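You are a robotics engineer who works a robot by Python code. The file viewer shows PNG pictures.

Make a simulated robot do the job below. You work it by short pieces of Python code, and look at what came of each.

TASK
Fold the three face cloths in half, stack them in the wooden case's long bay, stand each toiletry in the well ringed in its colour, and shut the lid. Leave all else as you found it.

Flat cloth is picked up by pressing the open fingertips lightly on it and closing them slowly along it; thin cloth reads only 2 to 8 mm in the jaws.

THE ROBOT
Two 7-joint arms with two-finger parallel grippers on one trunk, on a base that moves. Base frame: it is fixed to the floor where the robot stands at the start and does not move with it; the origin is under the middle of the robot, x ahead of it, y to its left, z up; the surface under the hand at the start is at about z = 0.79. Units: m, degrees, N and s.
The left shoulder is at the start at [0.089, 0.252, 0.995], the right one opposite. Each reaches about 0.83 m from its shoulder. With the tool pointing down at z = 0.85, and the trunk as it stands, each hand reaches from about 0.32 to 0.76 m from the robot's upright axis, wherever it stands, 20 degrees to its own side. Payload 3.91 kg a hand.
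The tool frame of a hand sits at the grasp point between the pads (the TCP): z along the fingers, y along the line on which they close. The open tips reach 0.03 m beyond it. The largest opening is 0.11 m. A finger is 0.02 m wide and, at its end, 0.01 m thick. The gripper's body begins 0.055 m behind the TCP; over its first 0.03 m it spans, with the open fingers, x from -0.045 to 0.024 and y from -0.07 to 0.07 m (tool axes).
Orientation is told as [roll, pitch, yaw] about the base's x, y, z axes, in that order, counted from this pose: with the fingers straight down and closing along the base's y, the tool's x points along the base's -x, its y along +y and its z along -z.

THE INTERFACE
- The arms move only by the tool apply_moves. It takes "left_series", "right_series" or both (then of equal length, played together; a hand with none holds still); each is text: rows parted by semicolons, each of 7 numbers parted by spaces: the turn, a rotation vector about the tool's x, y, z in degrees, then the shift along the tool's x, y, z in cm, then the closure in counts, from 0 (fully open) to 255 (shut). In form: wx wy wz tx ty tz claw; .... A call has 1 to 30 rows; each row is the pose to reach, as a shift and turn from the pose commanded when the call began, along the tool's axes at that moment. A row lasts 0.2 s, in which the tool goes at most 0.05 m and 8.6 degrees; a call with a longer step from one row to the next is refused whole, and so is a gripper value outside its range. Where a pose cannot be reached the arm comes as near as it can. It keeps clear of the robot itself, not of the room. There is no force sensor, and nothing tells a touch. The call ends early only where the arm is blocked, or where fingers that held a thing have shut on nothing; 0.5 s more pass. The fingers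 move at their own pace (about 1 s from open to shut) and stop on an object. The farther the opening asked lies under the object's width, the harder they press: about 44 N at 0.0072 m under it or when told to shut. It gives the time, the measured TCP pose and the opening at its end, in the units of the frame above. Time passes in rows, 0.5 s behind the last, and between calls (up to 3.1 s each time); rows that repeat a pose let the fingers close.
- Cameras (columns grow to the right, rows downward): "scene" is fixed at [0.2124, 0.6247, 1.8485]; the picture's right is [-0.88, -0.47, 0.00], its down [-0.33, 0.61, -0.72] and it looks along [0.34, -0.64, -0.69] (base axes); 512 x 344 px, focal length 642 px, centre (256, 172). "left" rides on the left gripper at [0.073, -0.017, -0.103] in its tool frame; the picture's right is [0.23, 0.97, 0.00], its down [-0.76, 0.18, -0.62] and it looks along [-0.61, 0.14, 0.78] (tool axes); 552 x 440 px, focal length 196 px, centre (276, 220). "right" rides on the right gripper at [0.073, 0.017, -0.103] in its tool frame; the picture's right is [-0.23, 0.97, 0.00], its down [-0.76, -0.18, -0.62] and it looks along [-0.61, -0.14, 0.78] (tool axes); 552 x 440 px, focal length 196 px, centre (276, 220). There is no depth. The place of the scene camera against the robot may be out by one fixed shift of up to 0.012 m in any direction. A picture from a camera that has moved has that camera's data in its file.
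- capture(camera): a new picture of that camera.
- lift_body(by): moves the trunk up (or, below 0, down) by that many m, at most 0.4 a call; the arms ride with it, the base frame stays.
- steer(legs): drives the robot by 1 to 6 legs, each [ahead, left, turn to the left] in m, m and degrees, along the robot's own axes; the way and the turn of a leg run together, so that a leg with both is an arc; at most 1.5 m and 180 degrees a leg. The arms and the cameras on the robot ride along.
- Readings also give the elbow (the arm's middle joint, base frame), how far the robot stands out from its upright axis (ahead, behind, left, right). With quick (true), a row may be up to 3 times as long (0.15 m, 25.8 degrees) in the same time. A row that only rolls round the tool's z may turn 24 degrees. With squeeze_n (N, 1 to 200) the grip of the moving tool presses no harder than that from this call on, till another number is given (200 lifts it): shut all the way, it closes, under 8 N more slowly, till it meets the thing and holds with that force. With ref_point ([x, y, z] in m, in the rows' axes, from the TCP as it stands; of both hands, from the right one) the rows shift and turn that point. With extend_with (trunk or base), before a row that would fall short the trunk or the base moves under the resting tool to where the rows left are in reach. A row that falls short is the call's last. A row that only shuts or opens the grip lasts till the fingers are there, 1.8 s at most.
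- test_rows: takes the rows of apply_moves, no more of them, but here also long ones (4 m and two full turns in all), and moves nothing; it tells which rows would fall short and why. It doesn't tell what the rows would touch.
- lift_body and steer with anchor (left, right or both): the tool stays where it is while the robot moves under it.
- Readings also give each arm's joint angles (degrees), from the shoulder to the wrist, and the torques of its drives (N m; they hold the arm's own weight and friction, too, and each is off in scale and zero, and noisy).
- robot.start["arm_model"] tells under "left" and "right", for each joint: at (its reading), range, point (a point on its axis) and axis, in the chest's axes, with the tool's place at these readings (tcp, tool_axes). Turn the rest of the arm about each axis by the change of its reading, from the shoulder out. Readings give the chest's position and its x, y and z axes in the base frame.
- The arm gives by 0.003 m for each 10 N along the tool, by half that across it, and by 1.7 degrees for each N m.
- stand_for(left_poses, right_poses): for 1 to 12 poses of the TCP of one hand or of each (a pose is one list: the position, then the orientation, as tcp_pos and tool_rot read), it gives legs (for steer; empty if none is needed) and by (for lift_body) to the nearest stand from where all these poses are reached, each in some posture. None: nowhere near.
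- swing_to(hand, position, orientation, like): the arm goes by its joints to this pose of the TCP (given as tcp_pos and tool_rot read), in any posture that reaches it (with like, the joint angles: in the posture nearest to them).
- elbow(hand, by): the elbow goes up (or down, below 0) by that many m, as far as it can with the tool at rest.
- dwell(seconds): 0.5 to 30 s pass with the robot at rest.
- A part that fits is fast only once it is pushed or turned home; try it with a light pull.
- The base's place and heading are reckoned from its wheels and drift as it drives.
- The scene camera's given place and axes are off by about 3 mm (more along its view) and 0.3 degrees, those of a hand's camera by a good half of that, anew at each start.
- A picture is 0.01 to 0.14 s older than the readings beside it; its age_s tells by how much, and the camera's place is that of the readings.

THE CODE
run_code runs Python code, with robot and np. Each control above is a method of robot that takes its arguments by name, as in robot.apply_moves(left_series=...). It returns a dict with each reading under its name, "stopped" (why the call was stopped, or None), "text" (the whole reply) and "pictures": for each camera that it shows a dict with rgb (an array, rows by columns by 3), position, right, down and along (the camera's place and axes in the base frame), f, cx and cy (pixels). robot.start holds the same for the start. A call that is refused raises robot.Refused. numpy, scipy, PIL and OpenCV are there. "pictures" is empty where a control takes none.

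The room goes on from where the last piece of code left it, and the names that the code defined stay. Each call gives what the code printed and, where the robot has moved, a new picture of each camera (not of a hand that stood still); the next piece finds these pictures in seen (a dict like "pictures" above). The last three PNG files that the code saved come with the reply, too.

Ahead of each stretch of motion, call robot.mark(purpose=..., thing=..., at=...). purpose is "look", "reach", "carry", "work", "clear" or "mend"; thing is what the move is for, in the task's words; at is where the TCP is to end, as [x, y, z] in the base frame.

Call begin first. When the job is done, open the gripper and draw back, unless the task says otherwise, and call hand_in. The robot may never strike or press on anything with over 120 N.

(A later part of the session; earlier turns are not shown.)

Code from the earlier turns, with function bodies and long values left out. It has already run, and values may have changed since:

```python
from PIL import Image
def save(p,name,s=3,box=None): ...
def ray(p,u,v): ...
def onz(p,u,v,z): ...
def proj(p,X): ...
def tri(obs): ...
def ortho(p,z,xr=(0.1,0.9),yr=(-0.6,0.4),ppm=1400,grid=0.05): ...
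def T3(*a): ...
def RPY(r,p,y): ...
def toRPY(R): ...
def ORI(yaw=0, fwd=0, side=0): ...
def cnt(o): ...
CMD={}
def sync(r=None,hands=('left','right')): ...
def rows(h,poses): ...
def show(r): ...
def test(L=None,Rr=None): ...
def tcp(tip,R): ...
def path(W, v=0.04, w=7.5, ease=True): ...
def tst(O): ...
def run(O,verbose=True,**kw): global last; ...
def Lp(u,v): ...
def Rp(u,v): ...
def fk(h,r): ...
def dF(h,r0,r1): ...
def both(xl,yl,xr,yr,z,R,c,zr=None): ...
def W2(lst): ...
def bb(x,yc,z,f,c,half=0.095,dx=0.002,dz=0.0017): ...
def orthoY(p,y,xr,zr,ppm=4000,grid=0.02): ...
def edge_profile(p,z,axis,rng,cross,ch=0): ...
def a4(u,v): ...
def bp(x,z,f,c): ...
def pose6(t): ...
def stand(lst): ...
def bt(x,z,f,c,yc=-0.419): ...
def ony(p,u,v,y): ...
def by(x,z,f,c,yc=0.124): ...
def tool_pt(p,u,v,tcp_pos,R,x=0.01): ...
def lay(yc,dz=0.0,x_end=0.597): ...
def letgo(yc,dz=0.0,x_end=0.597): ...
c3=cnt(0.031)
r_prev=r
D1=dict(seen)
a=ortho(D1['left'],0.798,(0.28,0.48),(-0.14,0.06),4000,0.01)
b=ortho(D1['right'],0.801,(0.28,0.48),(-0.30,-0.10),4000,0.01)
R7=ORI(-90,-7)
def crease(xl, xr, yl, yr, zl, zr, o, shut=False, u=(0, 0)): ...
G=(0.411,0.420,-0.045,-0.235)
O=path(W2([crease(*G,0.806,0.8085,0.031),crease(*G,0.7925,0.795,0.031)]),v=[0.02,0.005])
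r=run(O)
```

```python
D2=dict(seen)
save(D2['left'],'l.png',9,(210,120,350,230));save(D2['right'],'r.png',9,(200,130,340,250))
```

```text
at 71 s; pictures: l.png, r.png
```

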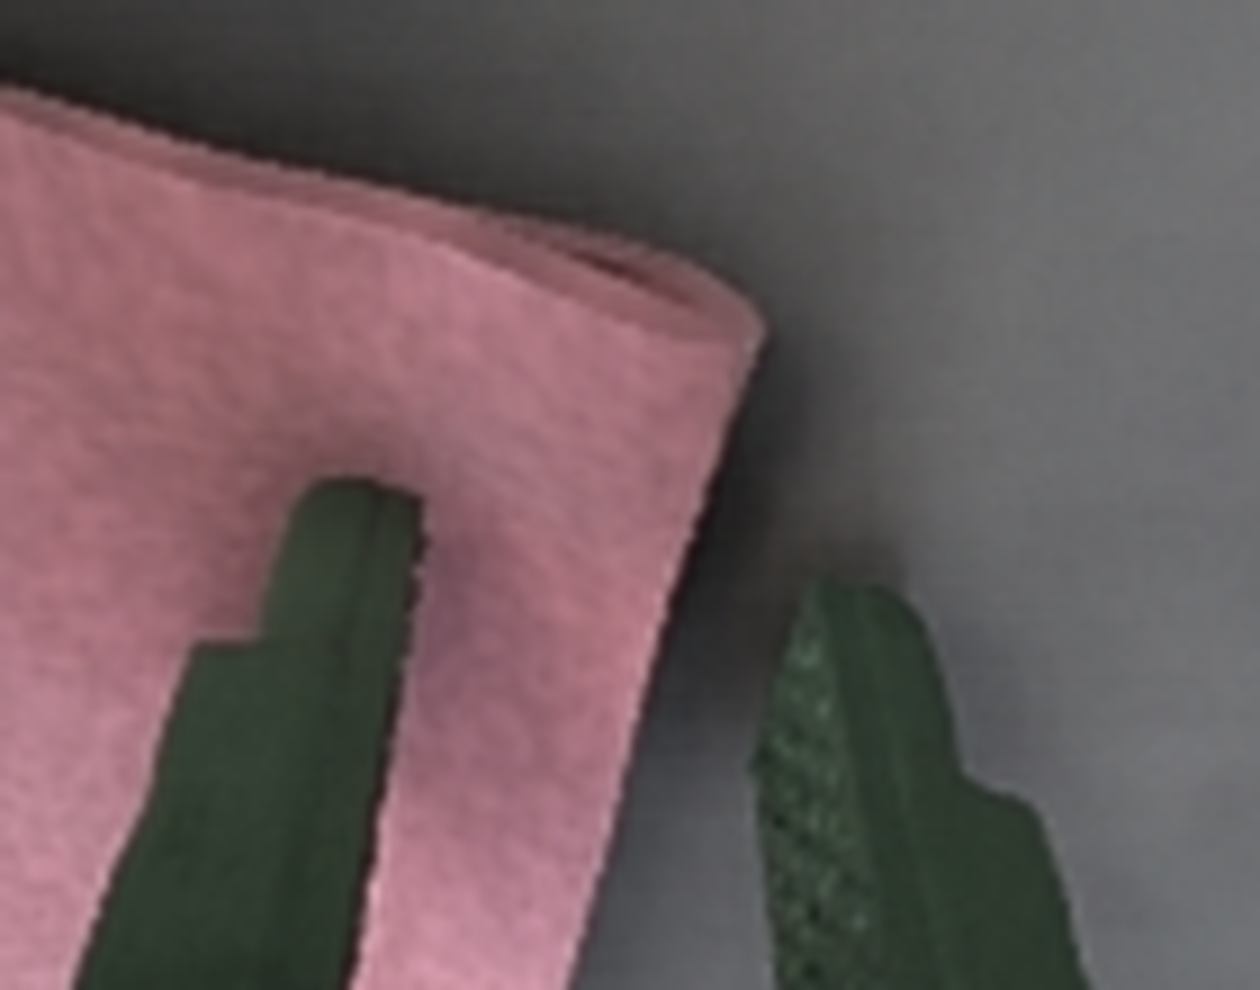

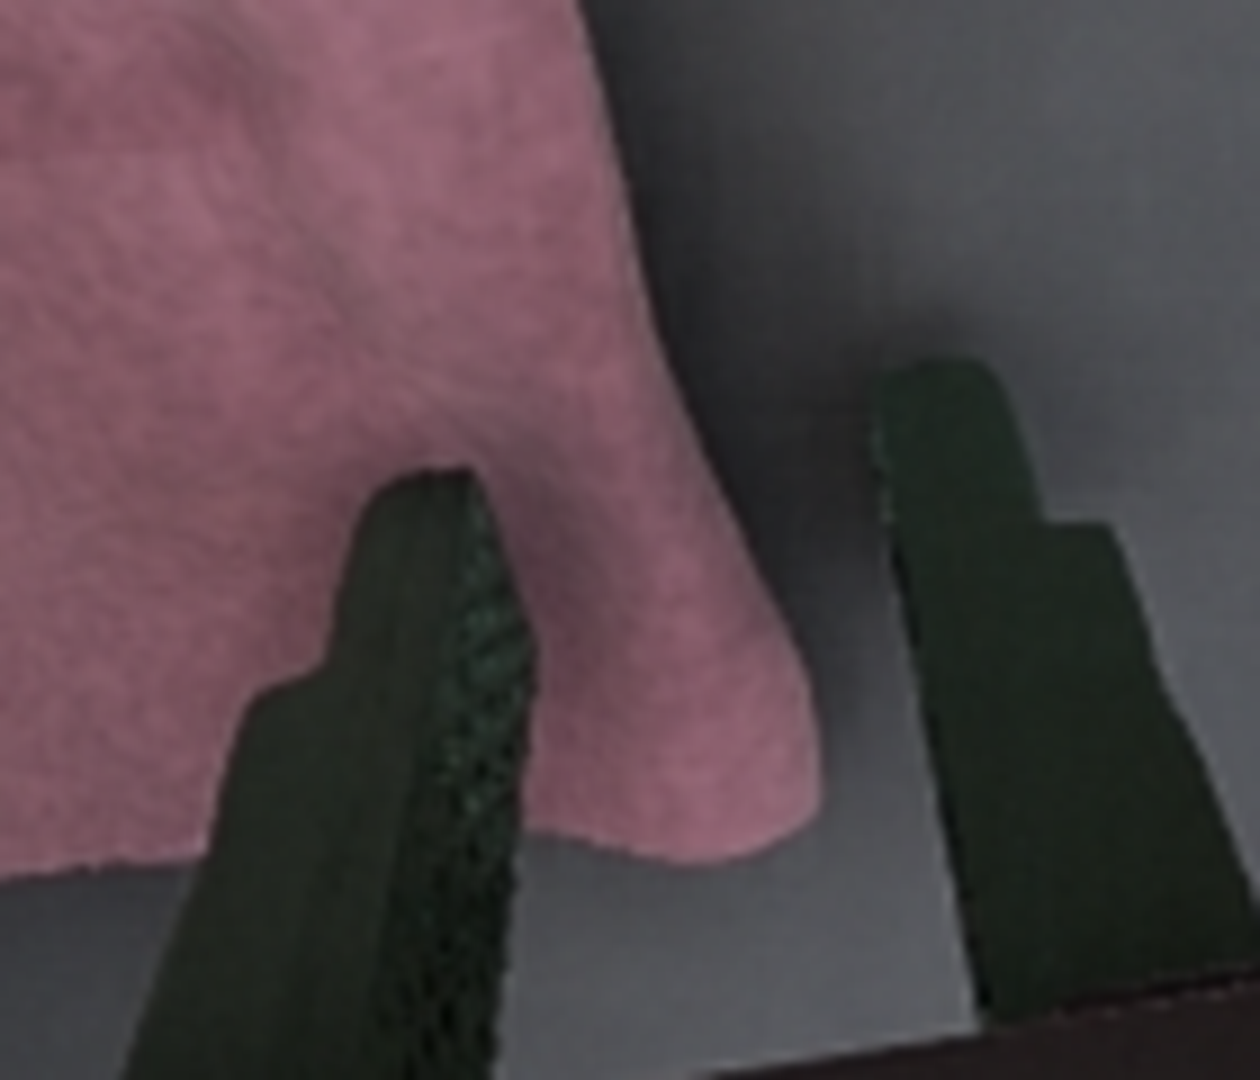

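```python
robot.mark(purpose="reach",thing="pink face cloth",at=[0.423,-0.14,0.823])
seq=[(0.027,0.0003),(0.023,0.0006),(0.019,0.001),(0.015,0.001),(0.011,0.001)]
lst=[crease(*G,0.7925-d,0.795-d,o) for o,d in seq]+[crease(*G,0.7915,0.794,0.008,True)]*2
r=run(W2(lst))
```

```text
left tcp [0.4199, -0.046, 0.822] err mm [ 1.3 -1.   1.2] rot [-7.0, 0.2, -90.0] open 0.004 
   q [129.2, 6.8, -91.0, 98.9, 100.2, -88.7, 2.4] tau [14.95, -0.75, 7.55, 0.81, 0.4, -0.02, -0.01]
right tcp [0.429, -0.236, 0.8249] err mm [ 1.4 -1.   1.6] rot [-6.9, 0.0, -90.1] open 0.0042 
   q [137.7, 54.5, -100.7, 122.1, -78.4, 88.3, -23.8] tau [12.66, -1.66, 4.63, 0.07, 0.63, 0.42, -0.05]
at 73 s; pictures: scene, right, left
```

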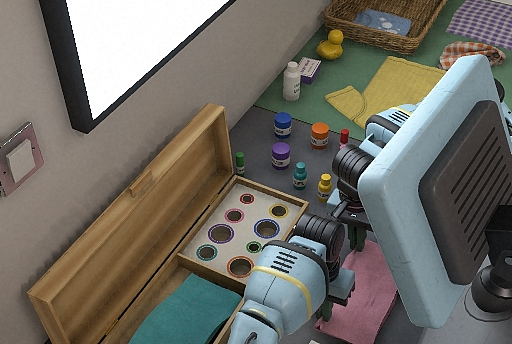

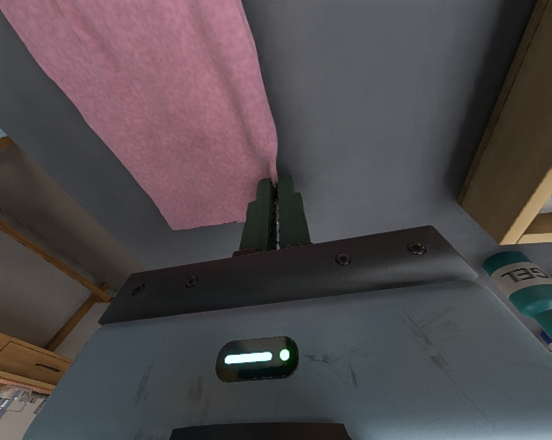

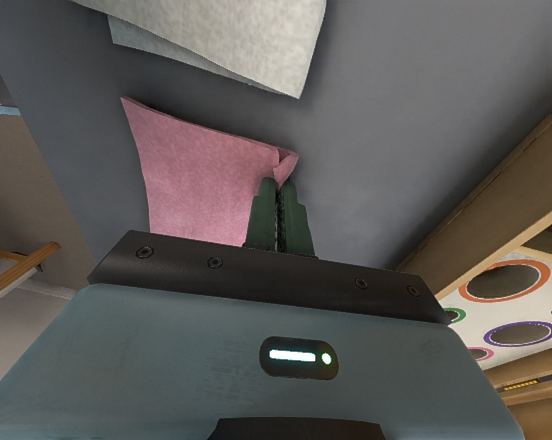

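```python
D3=dict(seen)
save(D3['left'],'l.png',6,(90,70,350,240));save(D3['right'],'r.png',5,(120,40,340,250))
a=ortho(D3['left'],0.798,(0.28,0.48),(-0.14,0.06),4000,0.01);b=ortho(D3['right'],0.801,(0.28,0.48),(-0.30,-0.10),4000,0.01)
Image.fromarray(np.hstack([a,b])).save('s.png')
```

```text
at 73 s; pictures: l.png, r.png, s.png
```

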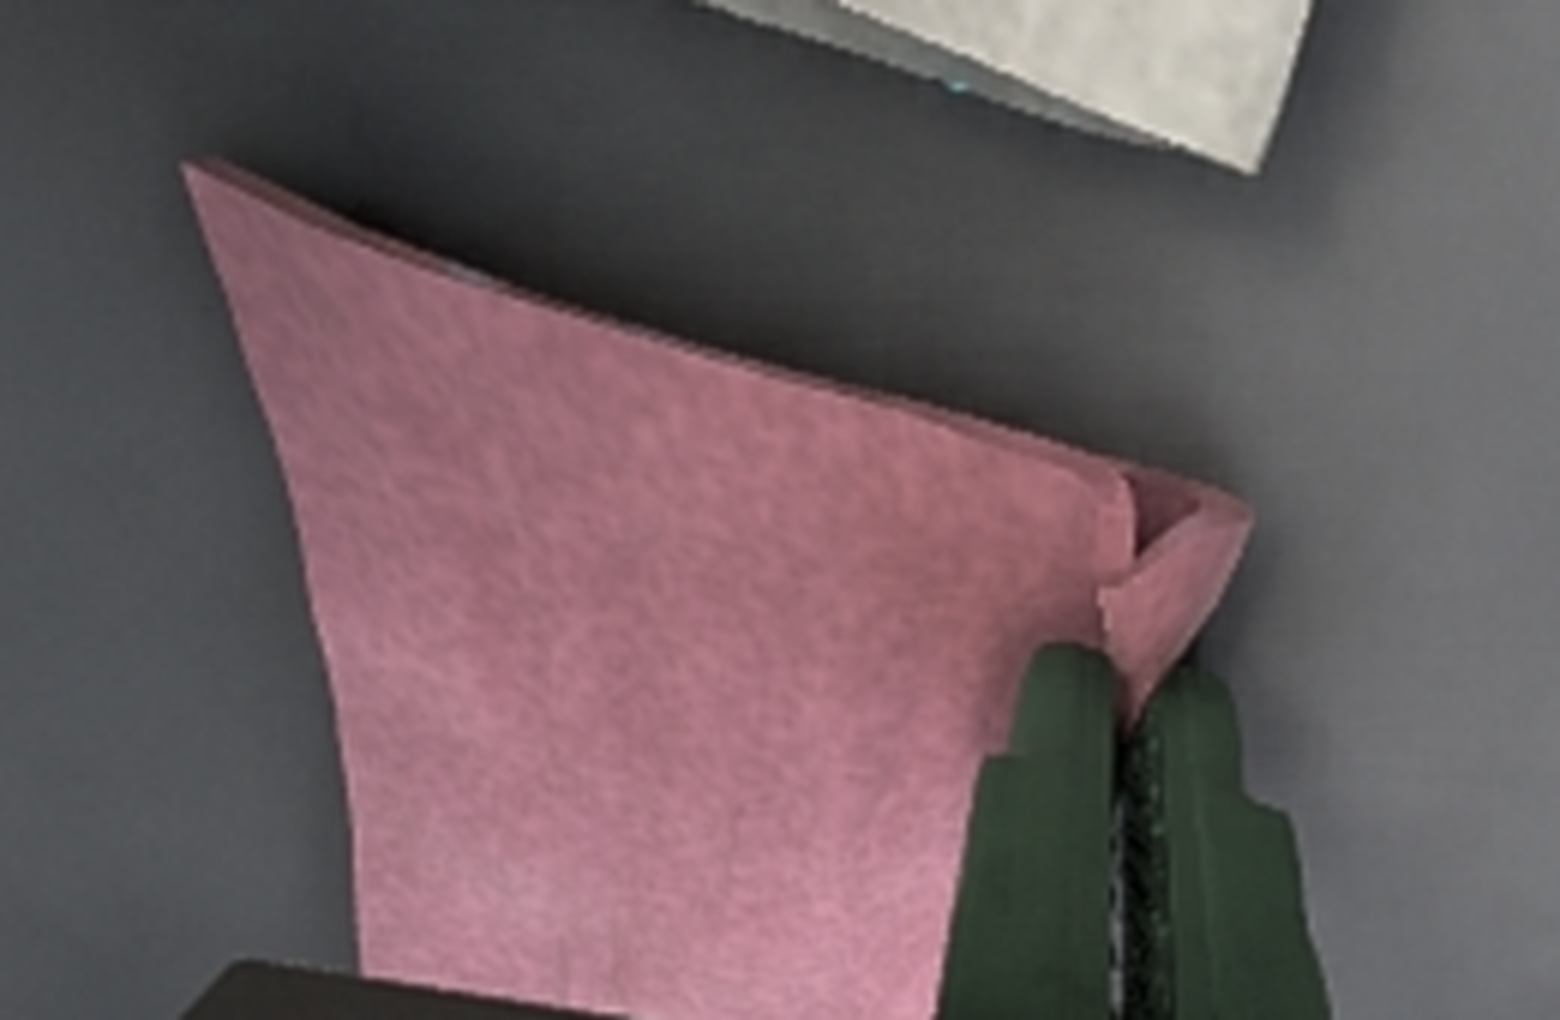

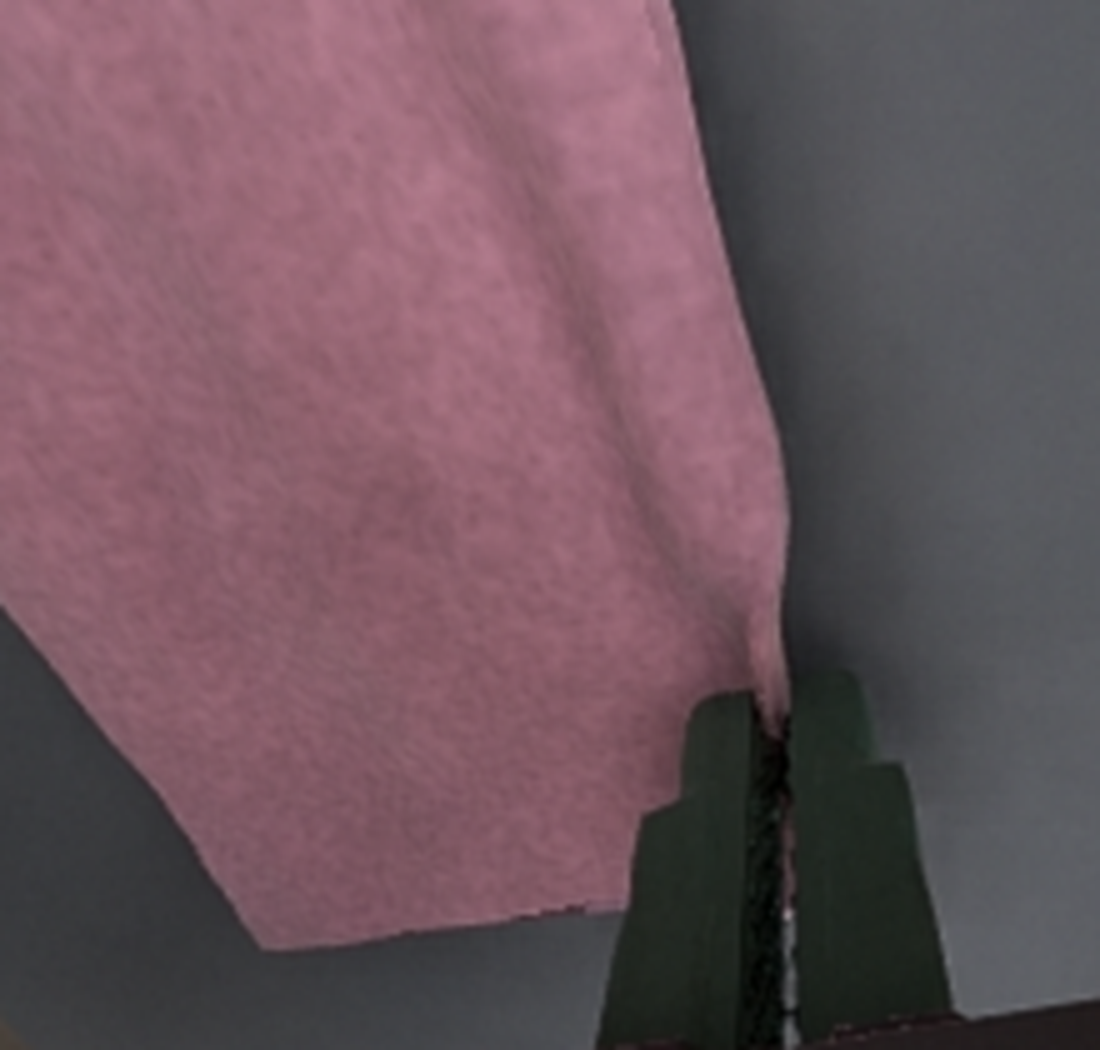

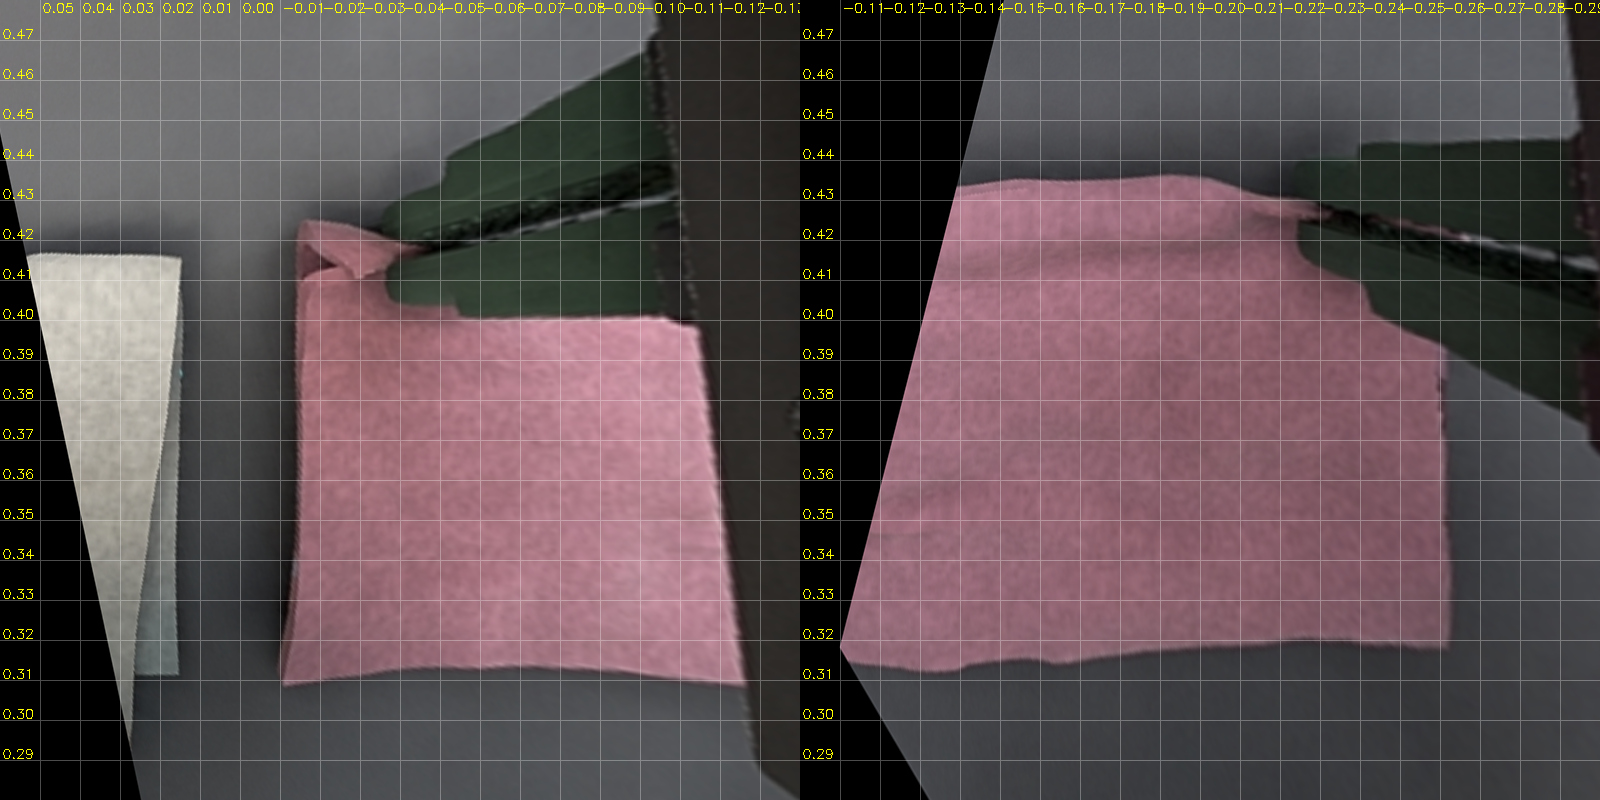

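```python
robot.mark(purpose="carry",thing="pink face cloth",at=[0.696,0.120,0.98])
def bq(x,z,f,yc,dx): return bb(x,yc,z,f,255,dx=dx,dz=0.0025)
O=path(W2([bq(0.412,0.835,-5,-0.140,0.008),bq(0.405,0.915,0,-0.138,0.005),bq(0.47,0.968,8,-0.07,0.003),bq(0.57,0.974,19,0.055,0.003),bq(0.665,0.970,29,0.116,0.003),bq(0.712,0.952,32,0.120,0.003)]),v=[0.018,0.024,0.032,0.035,0.03,0.018])
tst(O);r=run(O)
```

```text
rows 22
every row is in reach
left tcp [0.695, 0.2133, 0.9774] err mm [ 0.4 -1.7 -0. ] rot [32.0, 0.2, -90.1] open 0.004 
   q [139.1, 34.8, -85.4, 81.9, 75.3, -81.9, -42.4] tau [19.07, -1.05, 8.2, -0.35, -0.55, 0.31, -0.07]
right tcp [0.697, 0.0243, 0.9794] err mm [-0.6 -0.7 -0.5] rot [32.0, 0.1, -89.9] open 0.004 
   q [145.8, -1.3, -97.4, 55.7, -96.0, 77.1, -31.8] tau [22.79, 2.61, 5.32, -2.58, -0.57, -0.46, 0.02]
at 78 s; pictures: scene, right, left
```

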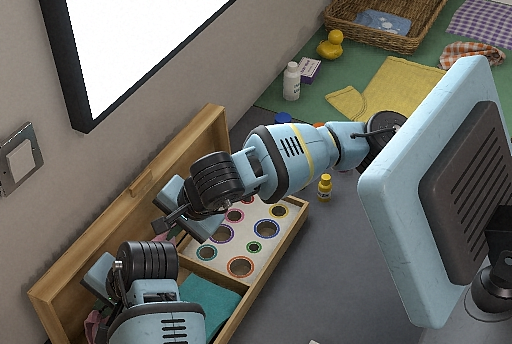

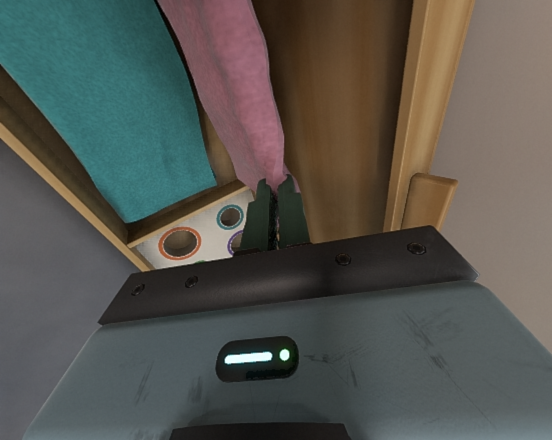

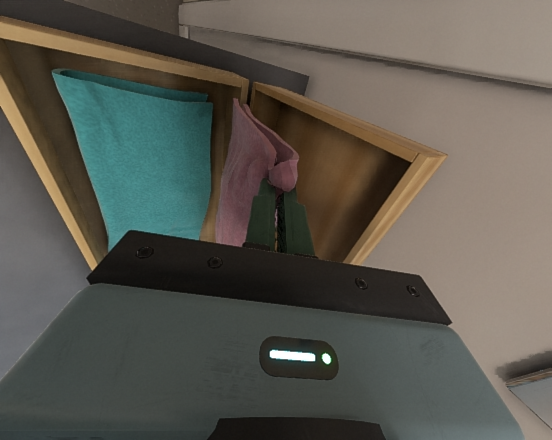

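```python
D4=dict(seen)
ims=[ortho(p,0.828,(0.52,0.80),(-0.15,0.31),2400,0.02) for p in (D4['left'],D4['right'])]
Image.fromarray(np.vstack(ims)).save('s.png')
save(D4['left'],'l.png',6,(170,60,370,260))
```

```text
at 78 s; pictures: s.png, l.png
```

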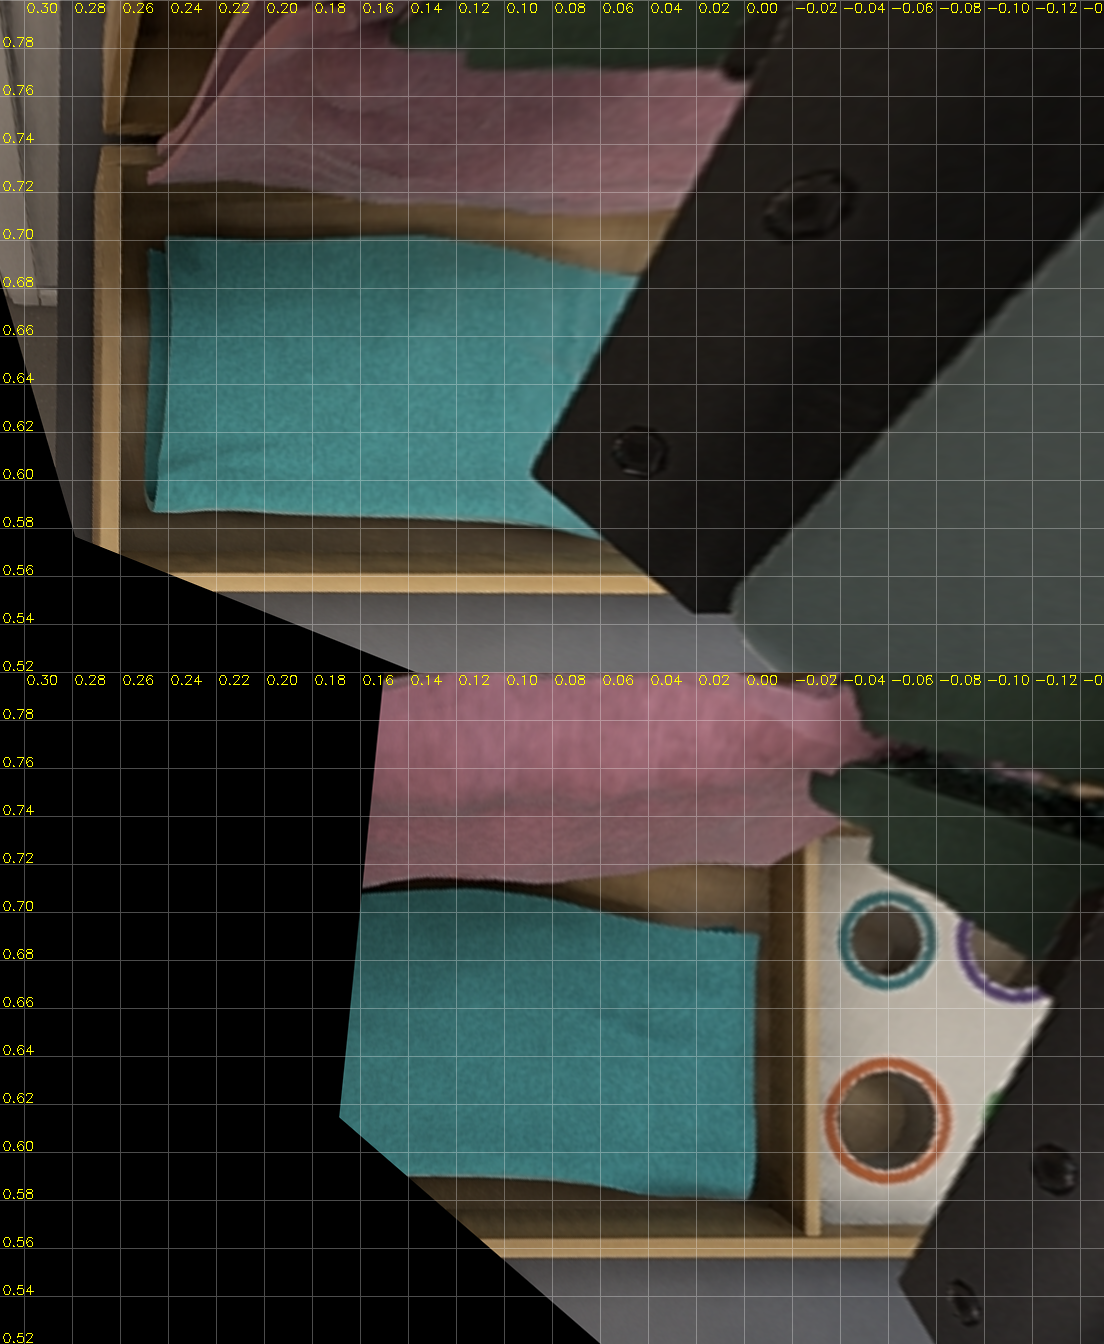

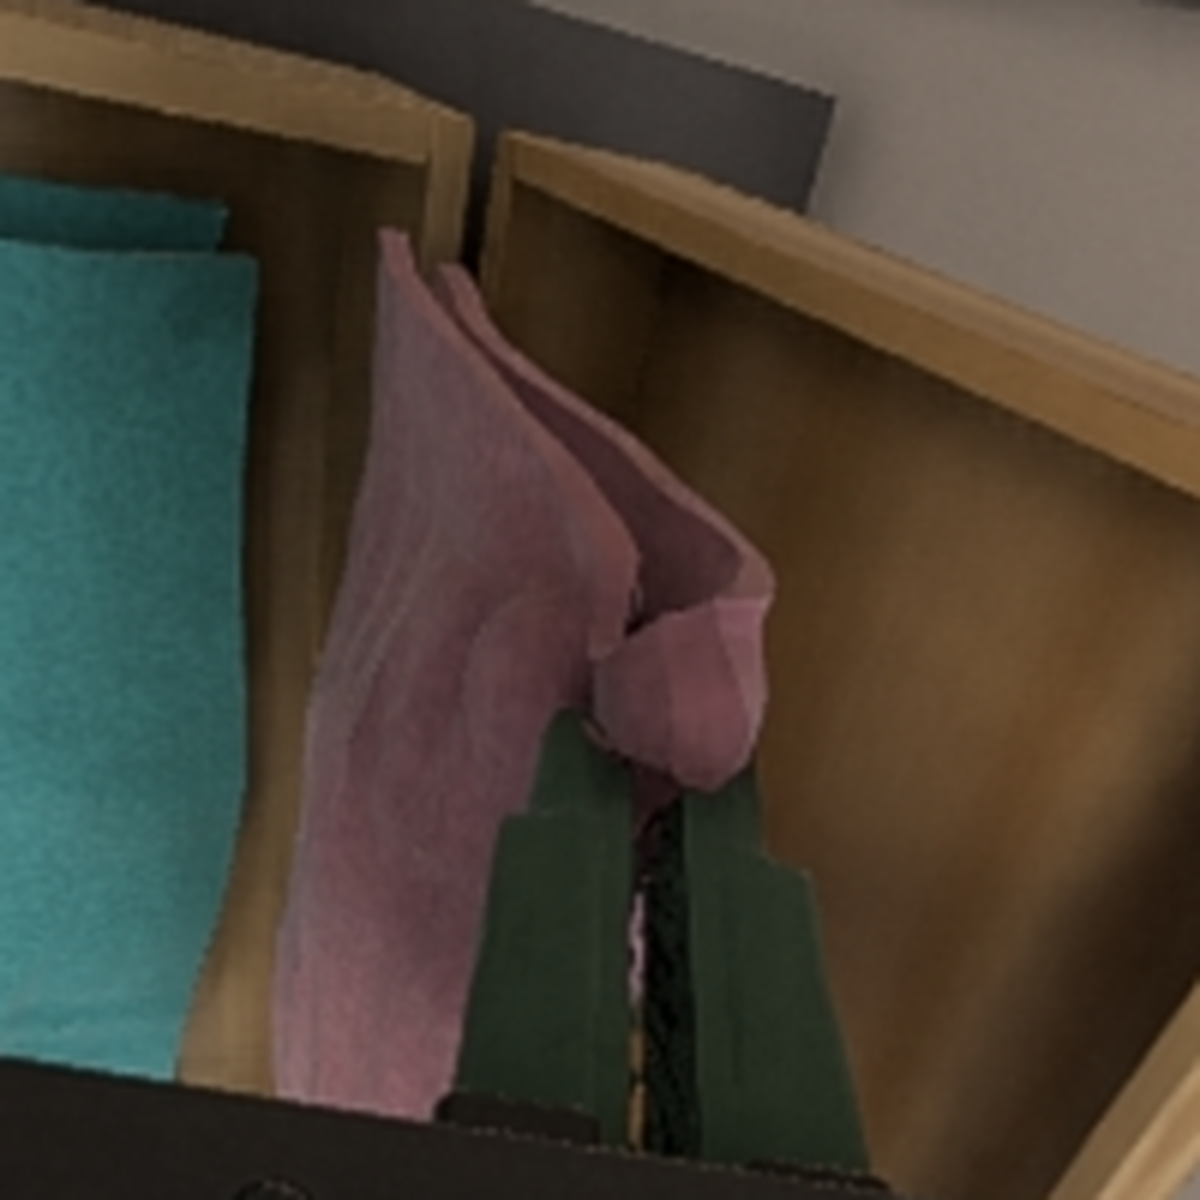

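```python
def by(x,z,f,c,yc=0.120): return bb(x,yc,z,f,c,dx=0.003,dz=0.0025)
def lay(yc,dz=0.0,x_end=0.597,x0=0.717):
    f=lambda x,z,a:by(x,z+dz,a,255,yc)
    return [f(x0,0.926,33),f(x0-0.003,0.911,33),f(x0-0.016,0.901,32),f(0.675,0.887,31),f(0.637,0.858,29),f(x_end+0.009,0.824,27),f(x_end,0.809,26)]
robot.mark(purpose="carry",thing="pink face cloth",at=[0.584,0.120,0.845])
O=path(W2(lay(0.120,0.008)),v=[0.012,0.008,0.009,0.013,0.016,0.016,0.012]);tst(O);r=run(O)
e=[np.linalg.norm(np.array(r[h+'_tcp_pos'])-CMD[h][0]) for h in ('left','right')]
if max(e)<0.003:
    robot.mark(purpose="clear",thing="pink face cloth",at=[0.56,0.120,0.91])
    r=run(W2(letgo(0.120,0.008)))
```

```text
rows 16
every row is in reach
left tcp [0.5826, 0.213, 0.8444] err mm [ 0.3 -2.   0.4] rot [26.2, 0.1, -90.2] open 0.004 
   q [128.0, 47.6, -89.3, 112.0, 68.2, -80.5, -23.8] tau [15.44, -0.27, 8.72, -0.47, -0.44, -0.02, -0.1]
right tcp [0.5853, 0.0239, 0.8465] err mm [-0.  -1.1  0. ] rot [26.2, 0.1, -90.0] open 0.004 
   q [140.1, 7.7, -103.8, 90.2, -102.3, 74.6, -4.8] tau [19.75, 1.3, 7.07, -2.28, -0.25, 0.01, -0.01]
left tcp [0.5587, 0.2136, 0.9132] err mm [-0.  -1.4  0.5] rot [17.3, 0.0, -90.1] open 0.0319 
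   q [135.5, 46.2, -85.0, 108.6, 84.7, -91.2, -27.6] tau [15.09, -1.33, 8.04, -0.8, -0.35, 0.19, -0.06]
right tcp [0.5615, 0.0239, 0.9155] err mm [-0.2 -1.1  0.3] rot [16.9, 0.4, -90.1] open 0.0319 
   q [144.4, 8.1, -96.2, 86.4, -88.0, 83.7, -12.2] tau [19.72, 1.0, 7.0, -2.58, -0.32, -0.12, 0.02]
at 84 s; pictures: scene, right, left
```

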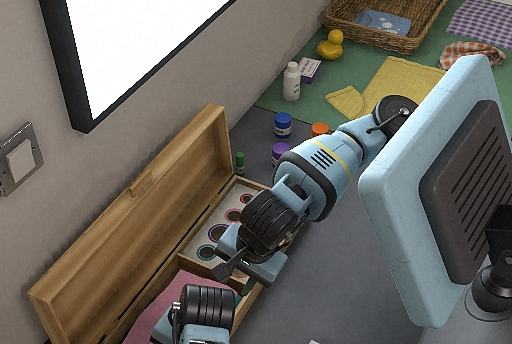

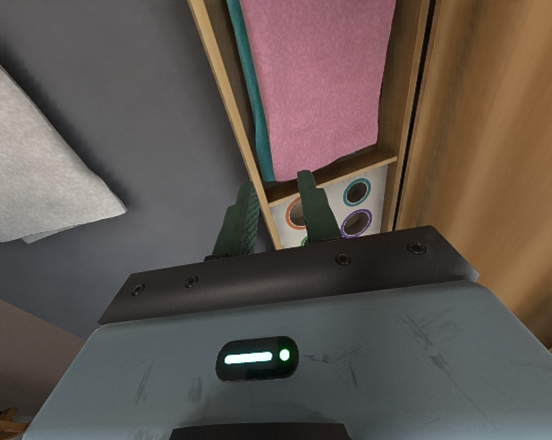

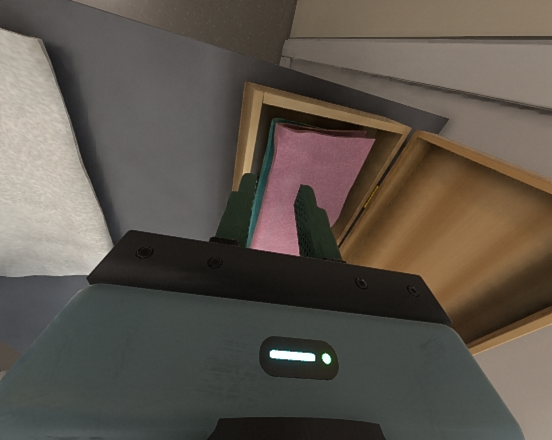

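```python
D5=dict(seen)
ims=[ortho(p,0.810,(0.52,0.78),(-0.06,0.31),2600,0.02) for p in (D5['left'],D5['right'])]
Image.fromarray(np.vstack(ims)).save('s.png')
save(D5['left'],'l.png',6,(220,70,440,270));save(D5['right'],'r.png',5,(190,0,440,240))
```

```text
at 84 s; pictures: s.png, l.png, r.png
```

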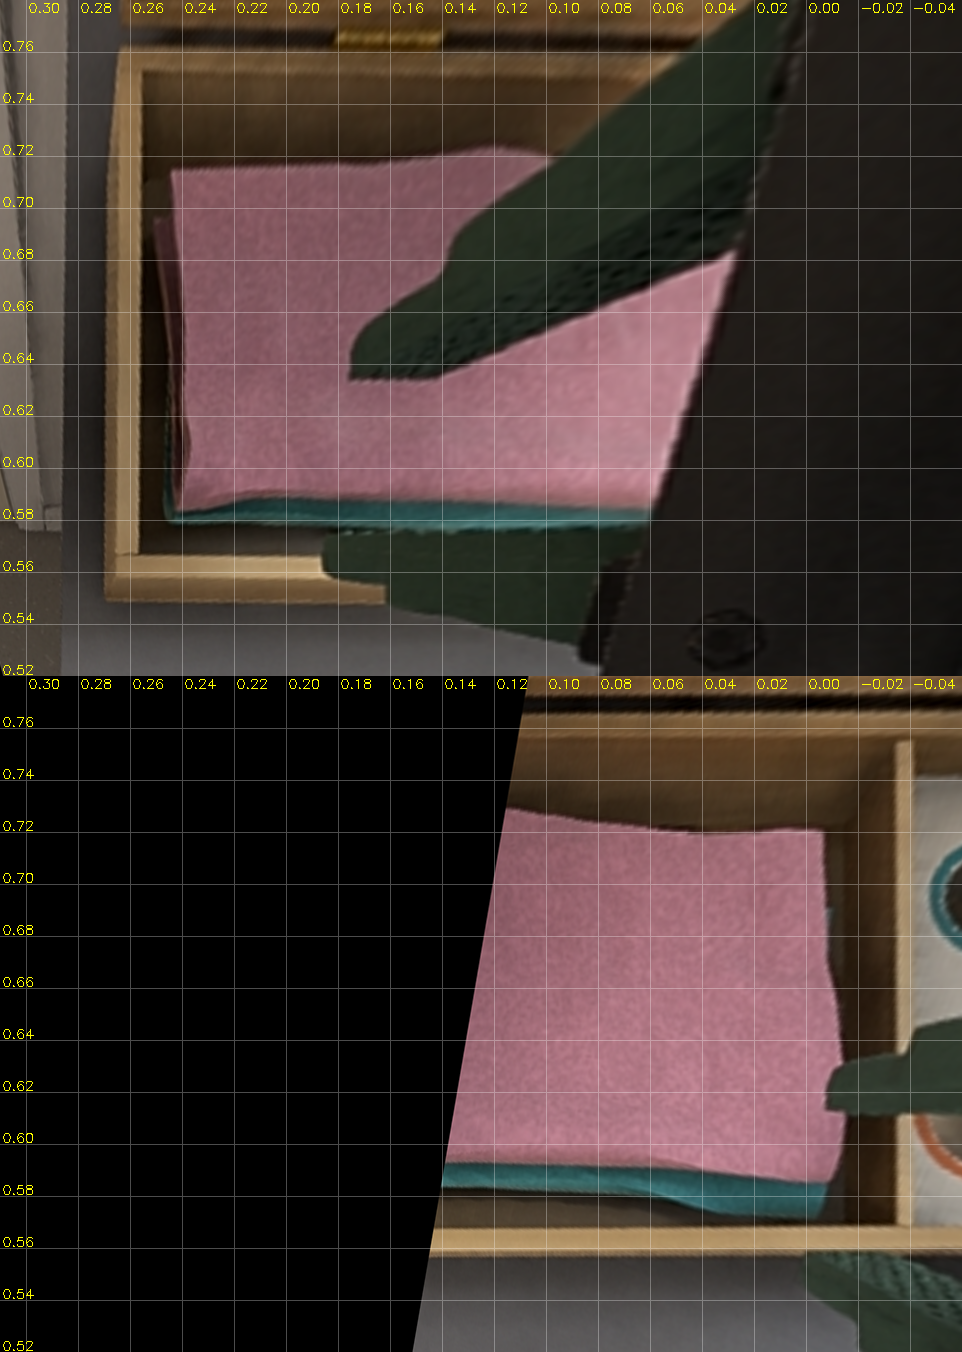

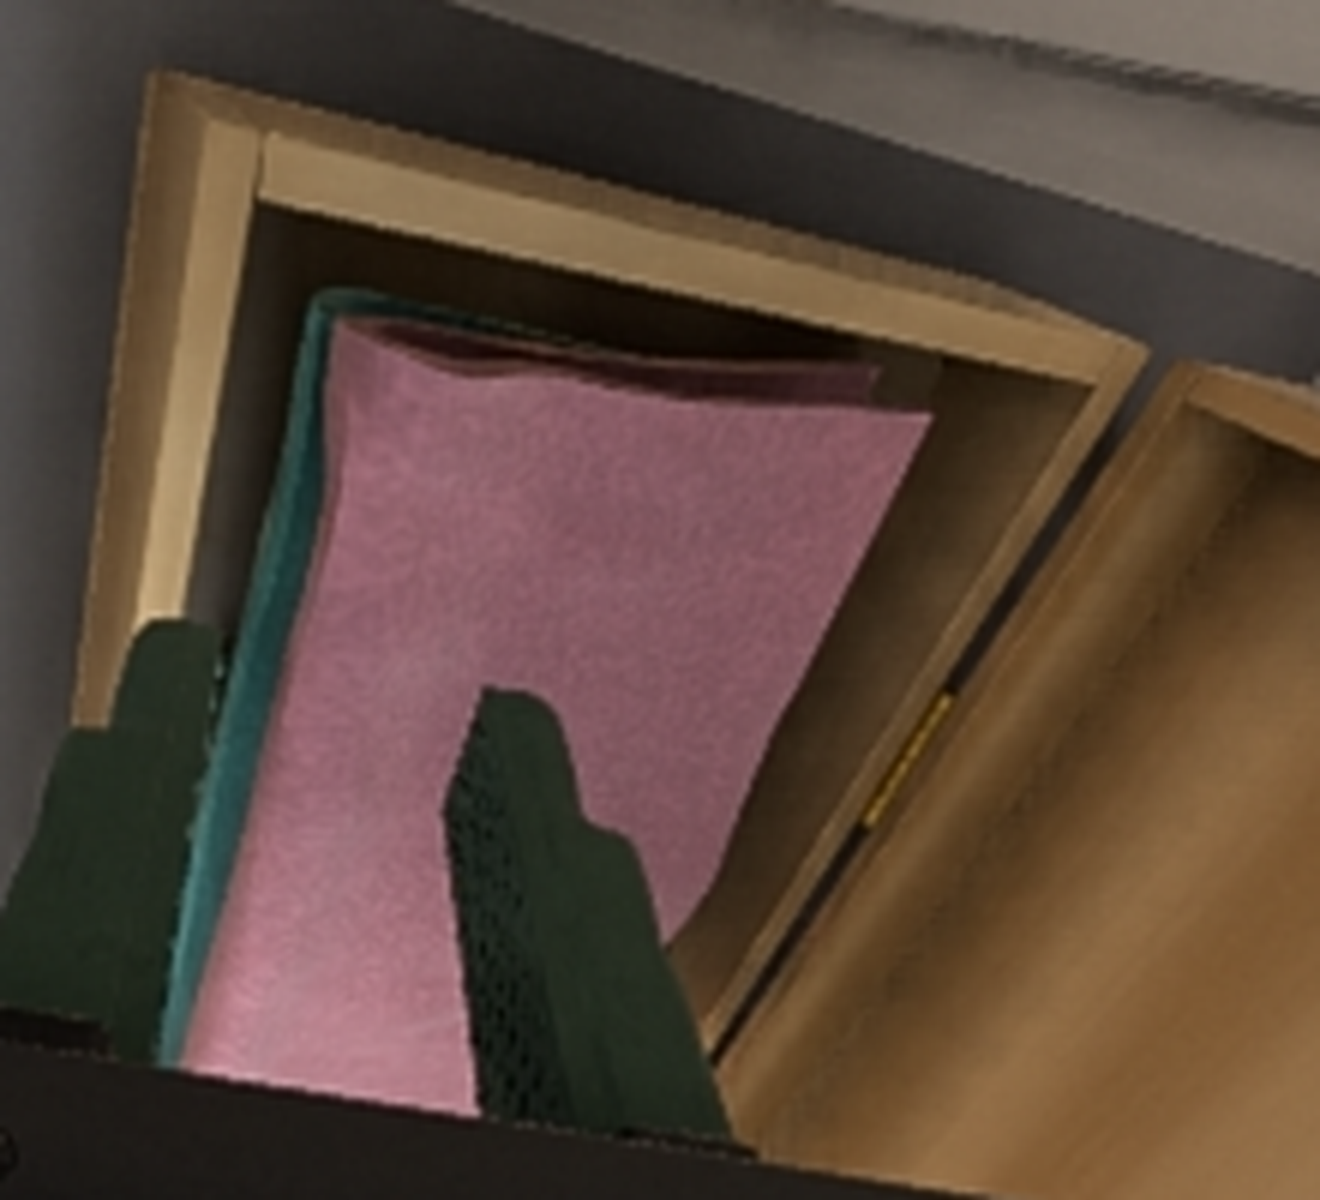

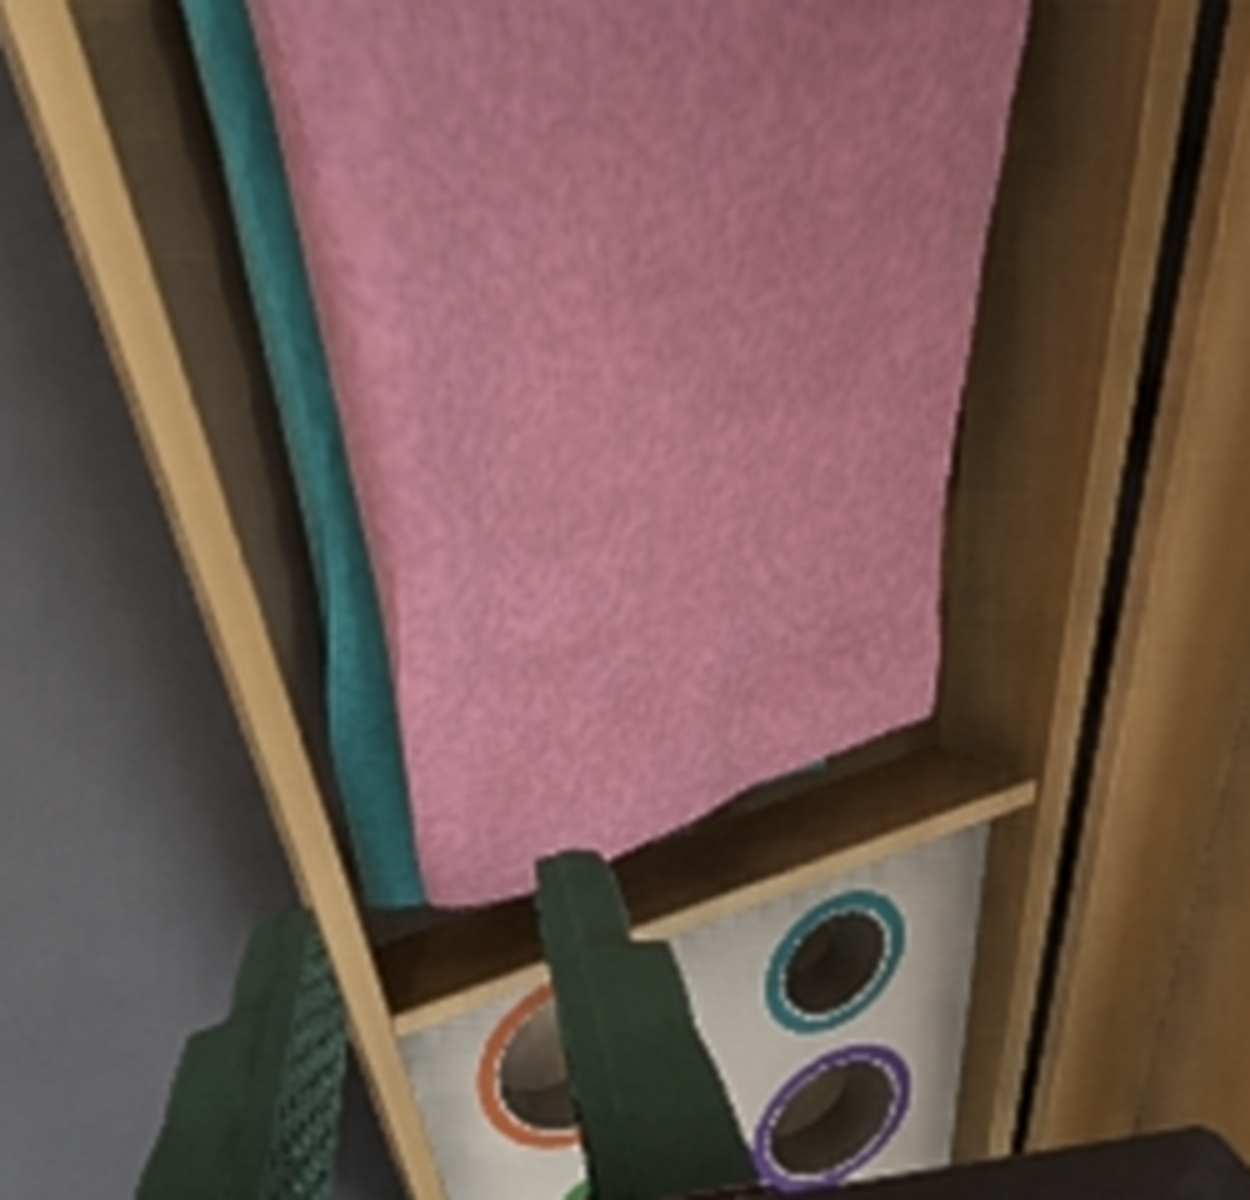

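```python
robot.mark(purpose="reach",thing="white face cloth",at=[0.414,0.142,0.857])
O=path(W2([bb(0.48,0.135,0.875,3,c3,dx=0.004,dz=0.0025),bb(0.412,0.143,0.826,-7,c3,dx=0.005,dz=0.002)]),v=[0.035,0.028])
tst(O);r=run(O);r_prev=r
```

```text
rows 7
every row is in reach
left tcp [0.4124, 0.237, 0.8556] err mm [-0.8 -1.  -0.2] rot [-7.1, 0.1, -89.9] open 0.0319 
   q [131.2, 56.5, -86.7, 125.6, 103.5, -97.0, -19.3] tau [12.49, -0.84, 7.82, -0.33, 0.15, -0.08, -0.11]
right tcp [0.4175, 0.0472, 0.8579] err mm [-0.7 -0.8  0.1] rot [-7.0, -0.2, -90.0] open 0.0319 
   q [137.7, 6.4, -93.7, 98.6, -71.7, 86.1, 0.5] tau [18.33, 0.59, 7.62, -1.77, 0.22, -0.06, -0.06]
at 86 s; pictures: scene, right, left
```

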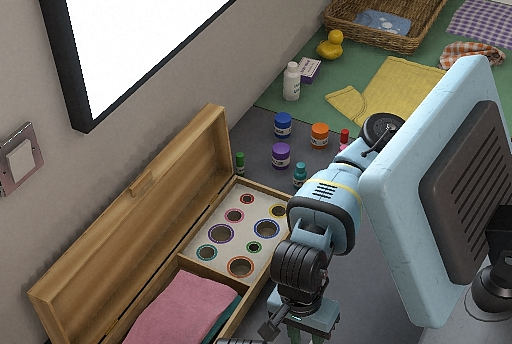

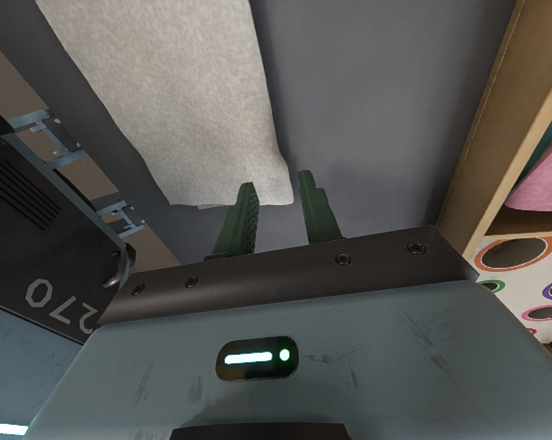

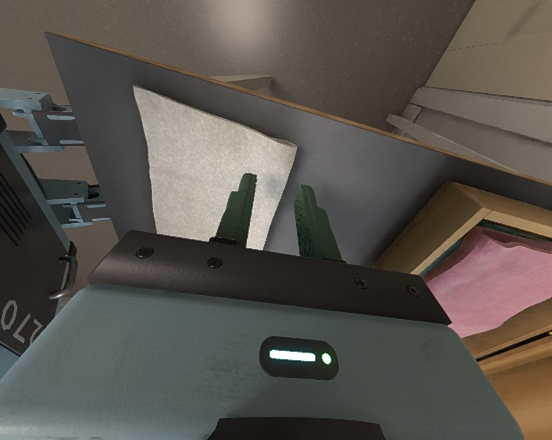

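```python
E1=dict(seen)
a=ortho(E1['left'],0.799,(0.26,0.46),(0.11,0.31),4000,0.01);b=ortho(E1['right'],0.802,(0.26,0.46),(-0.02,0.18),4000,0.01)
Image.fromarray(np.hstack([a,b])).save('s.png');save(E1['left'],'l.png',6,(110,60,350,250))
```

```text
at 86 s; pictures: s.png, l.png
```

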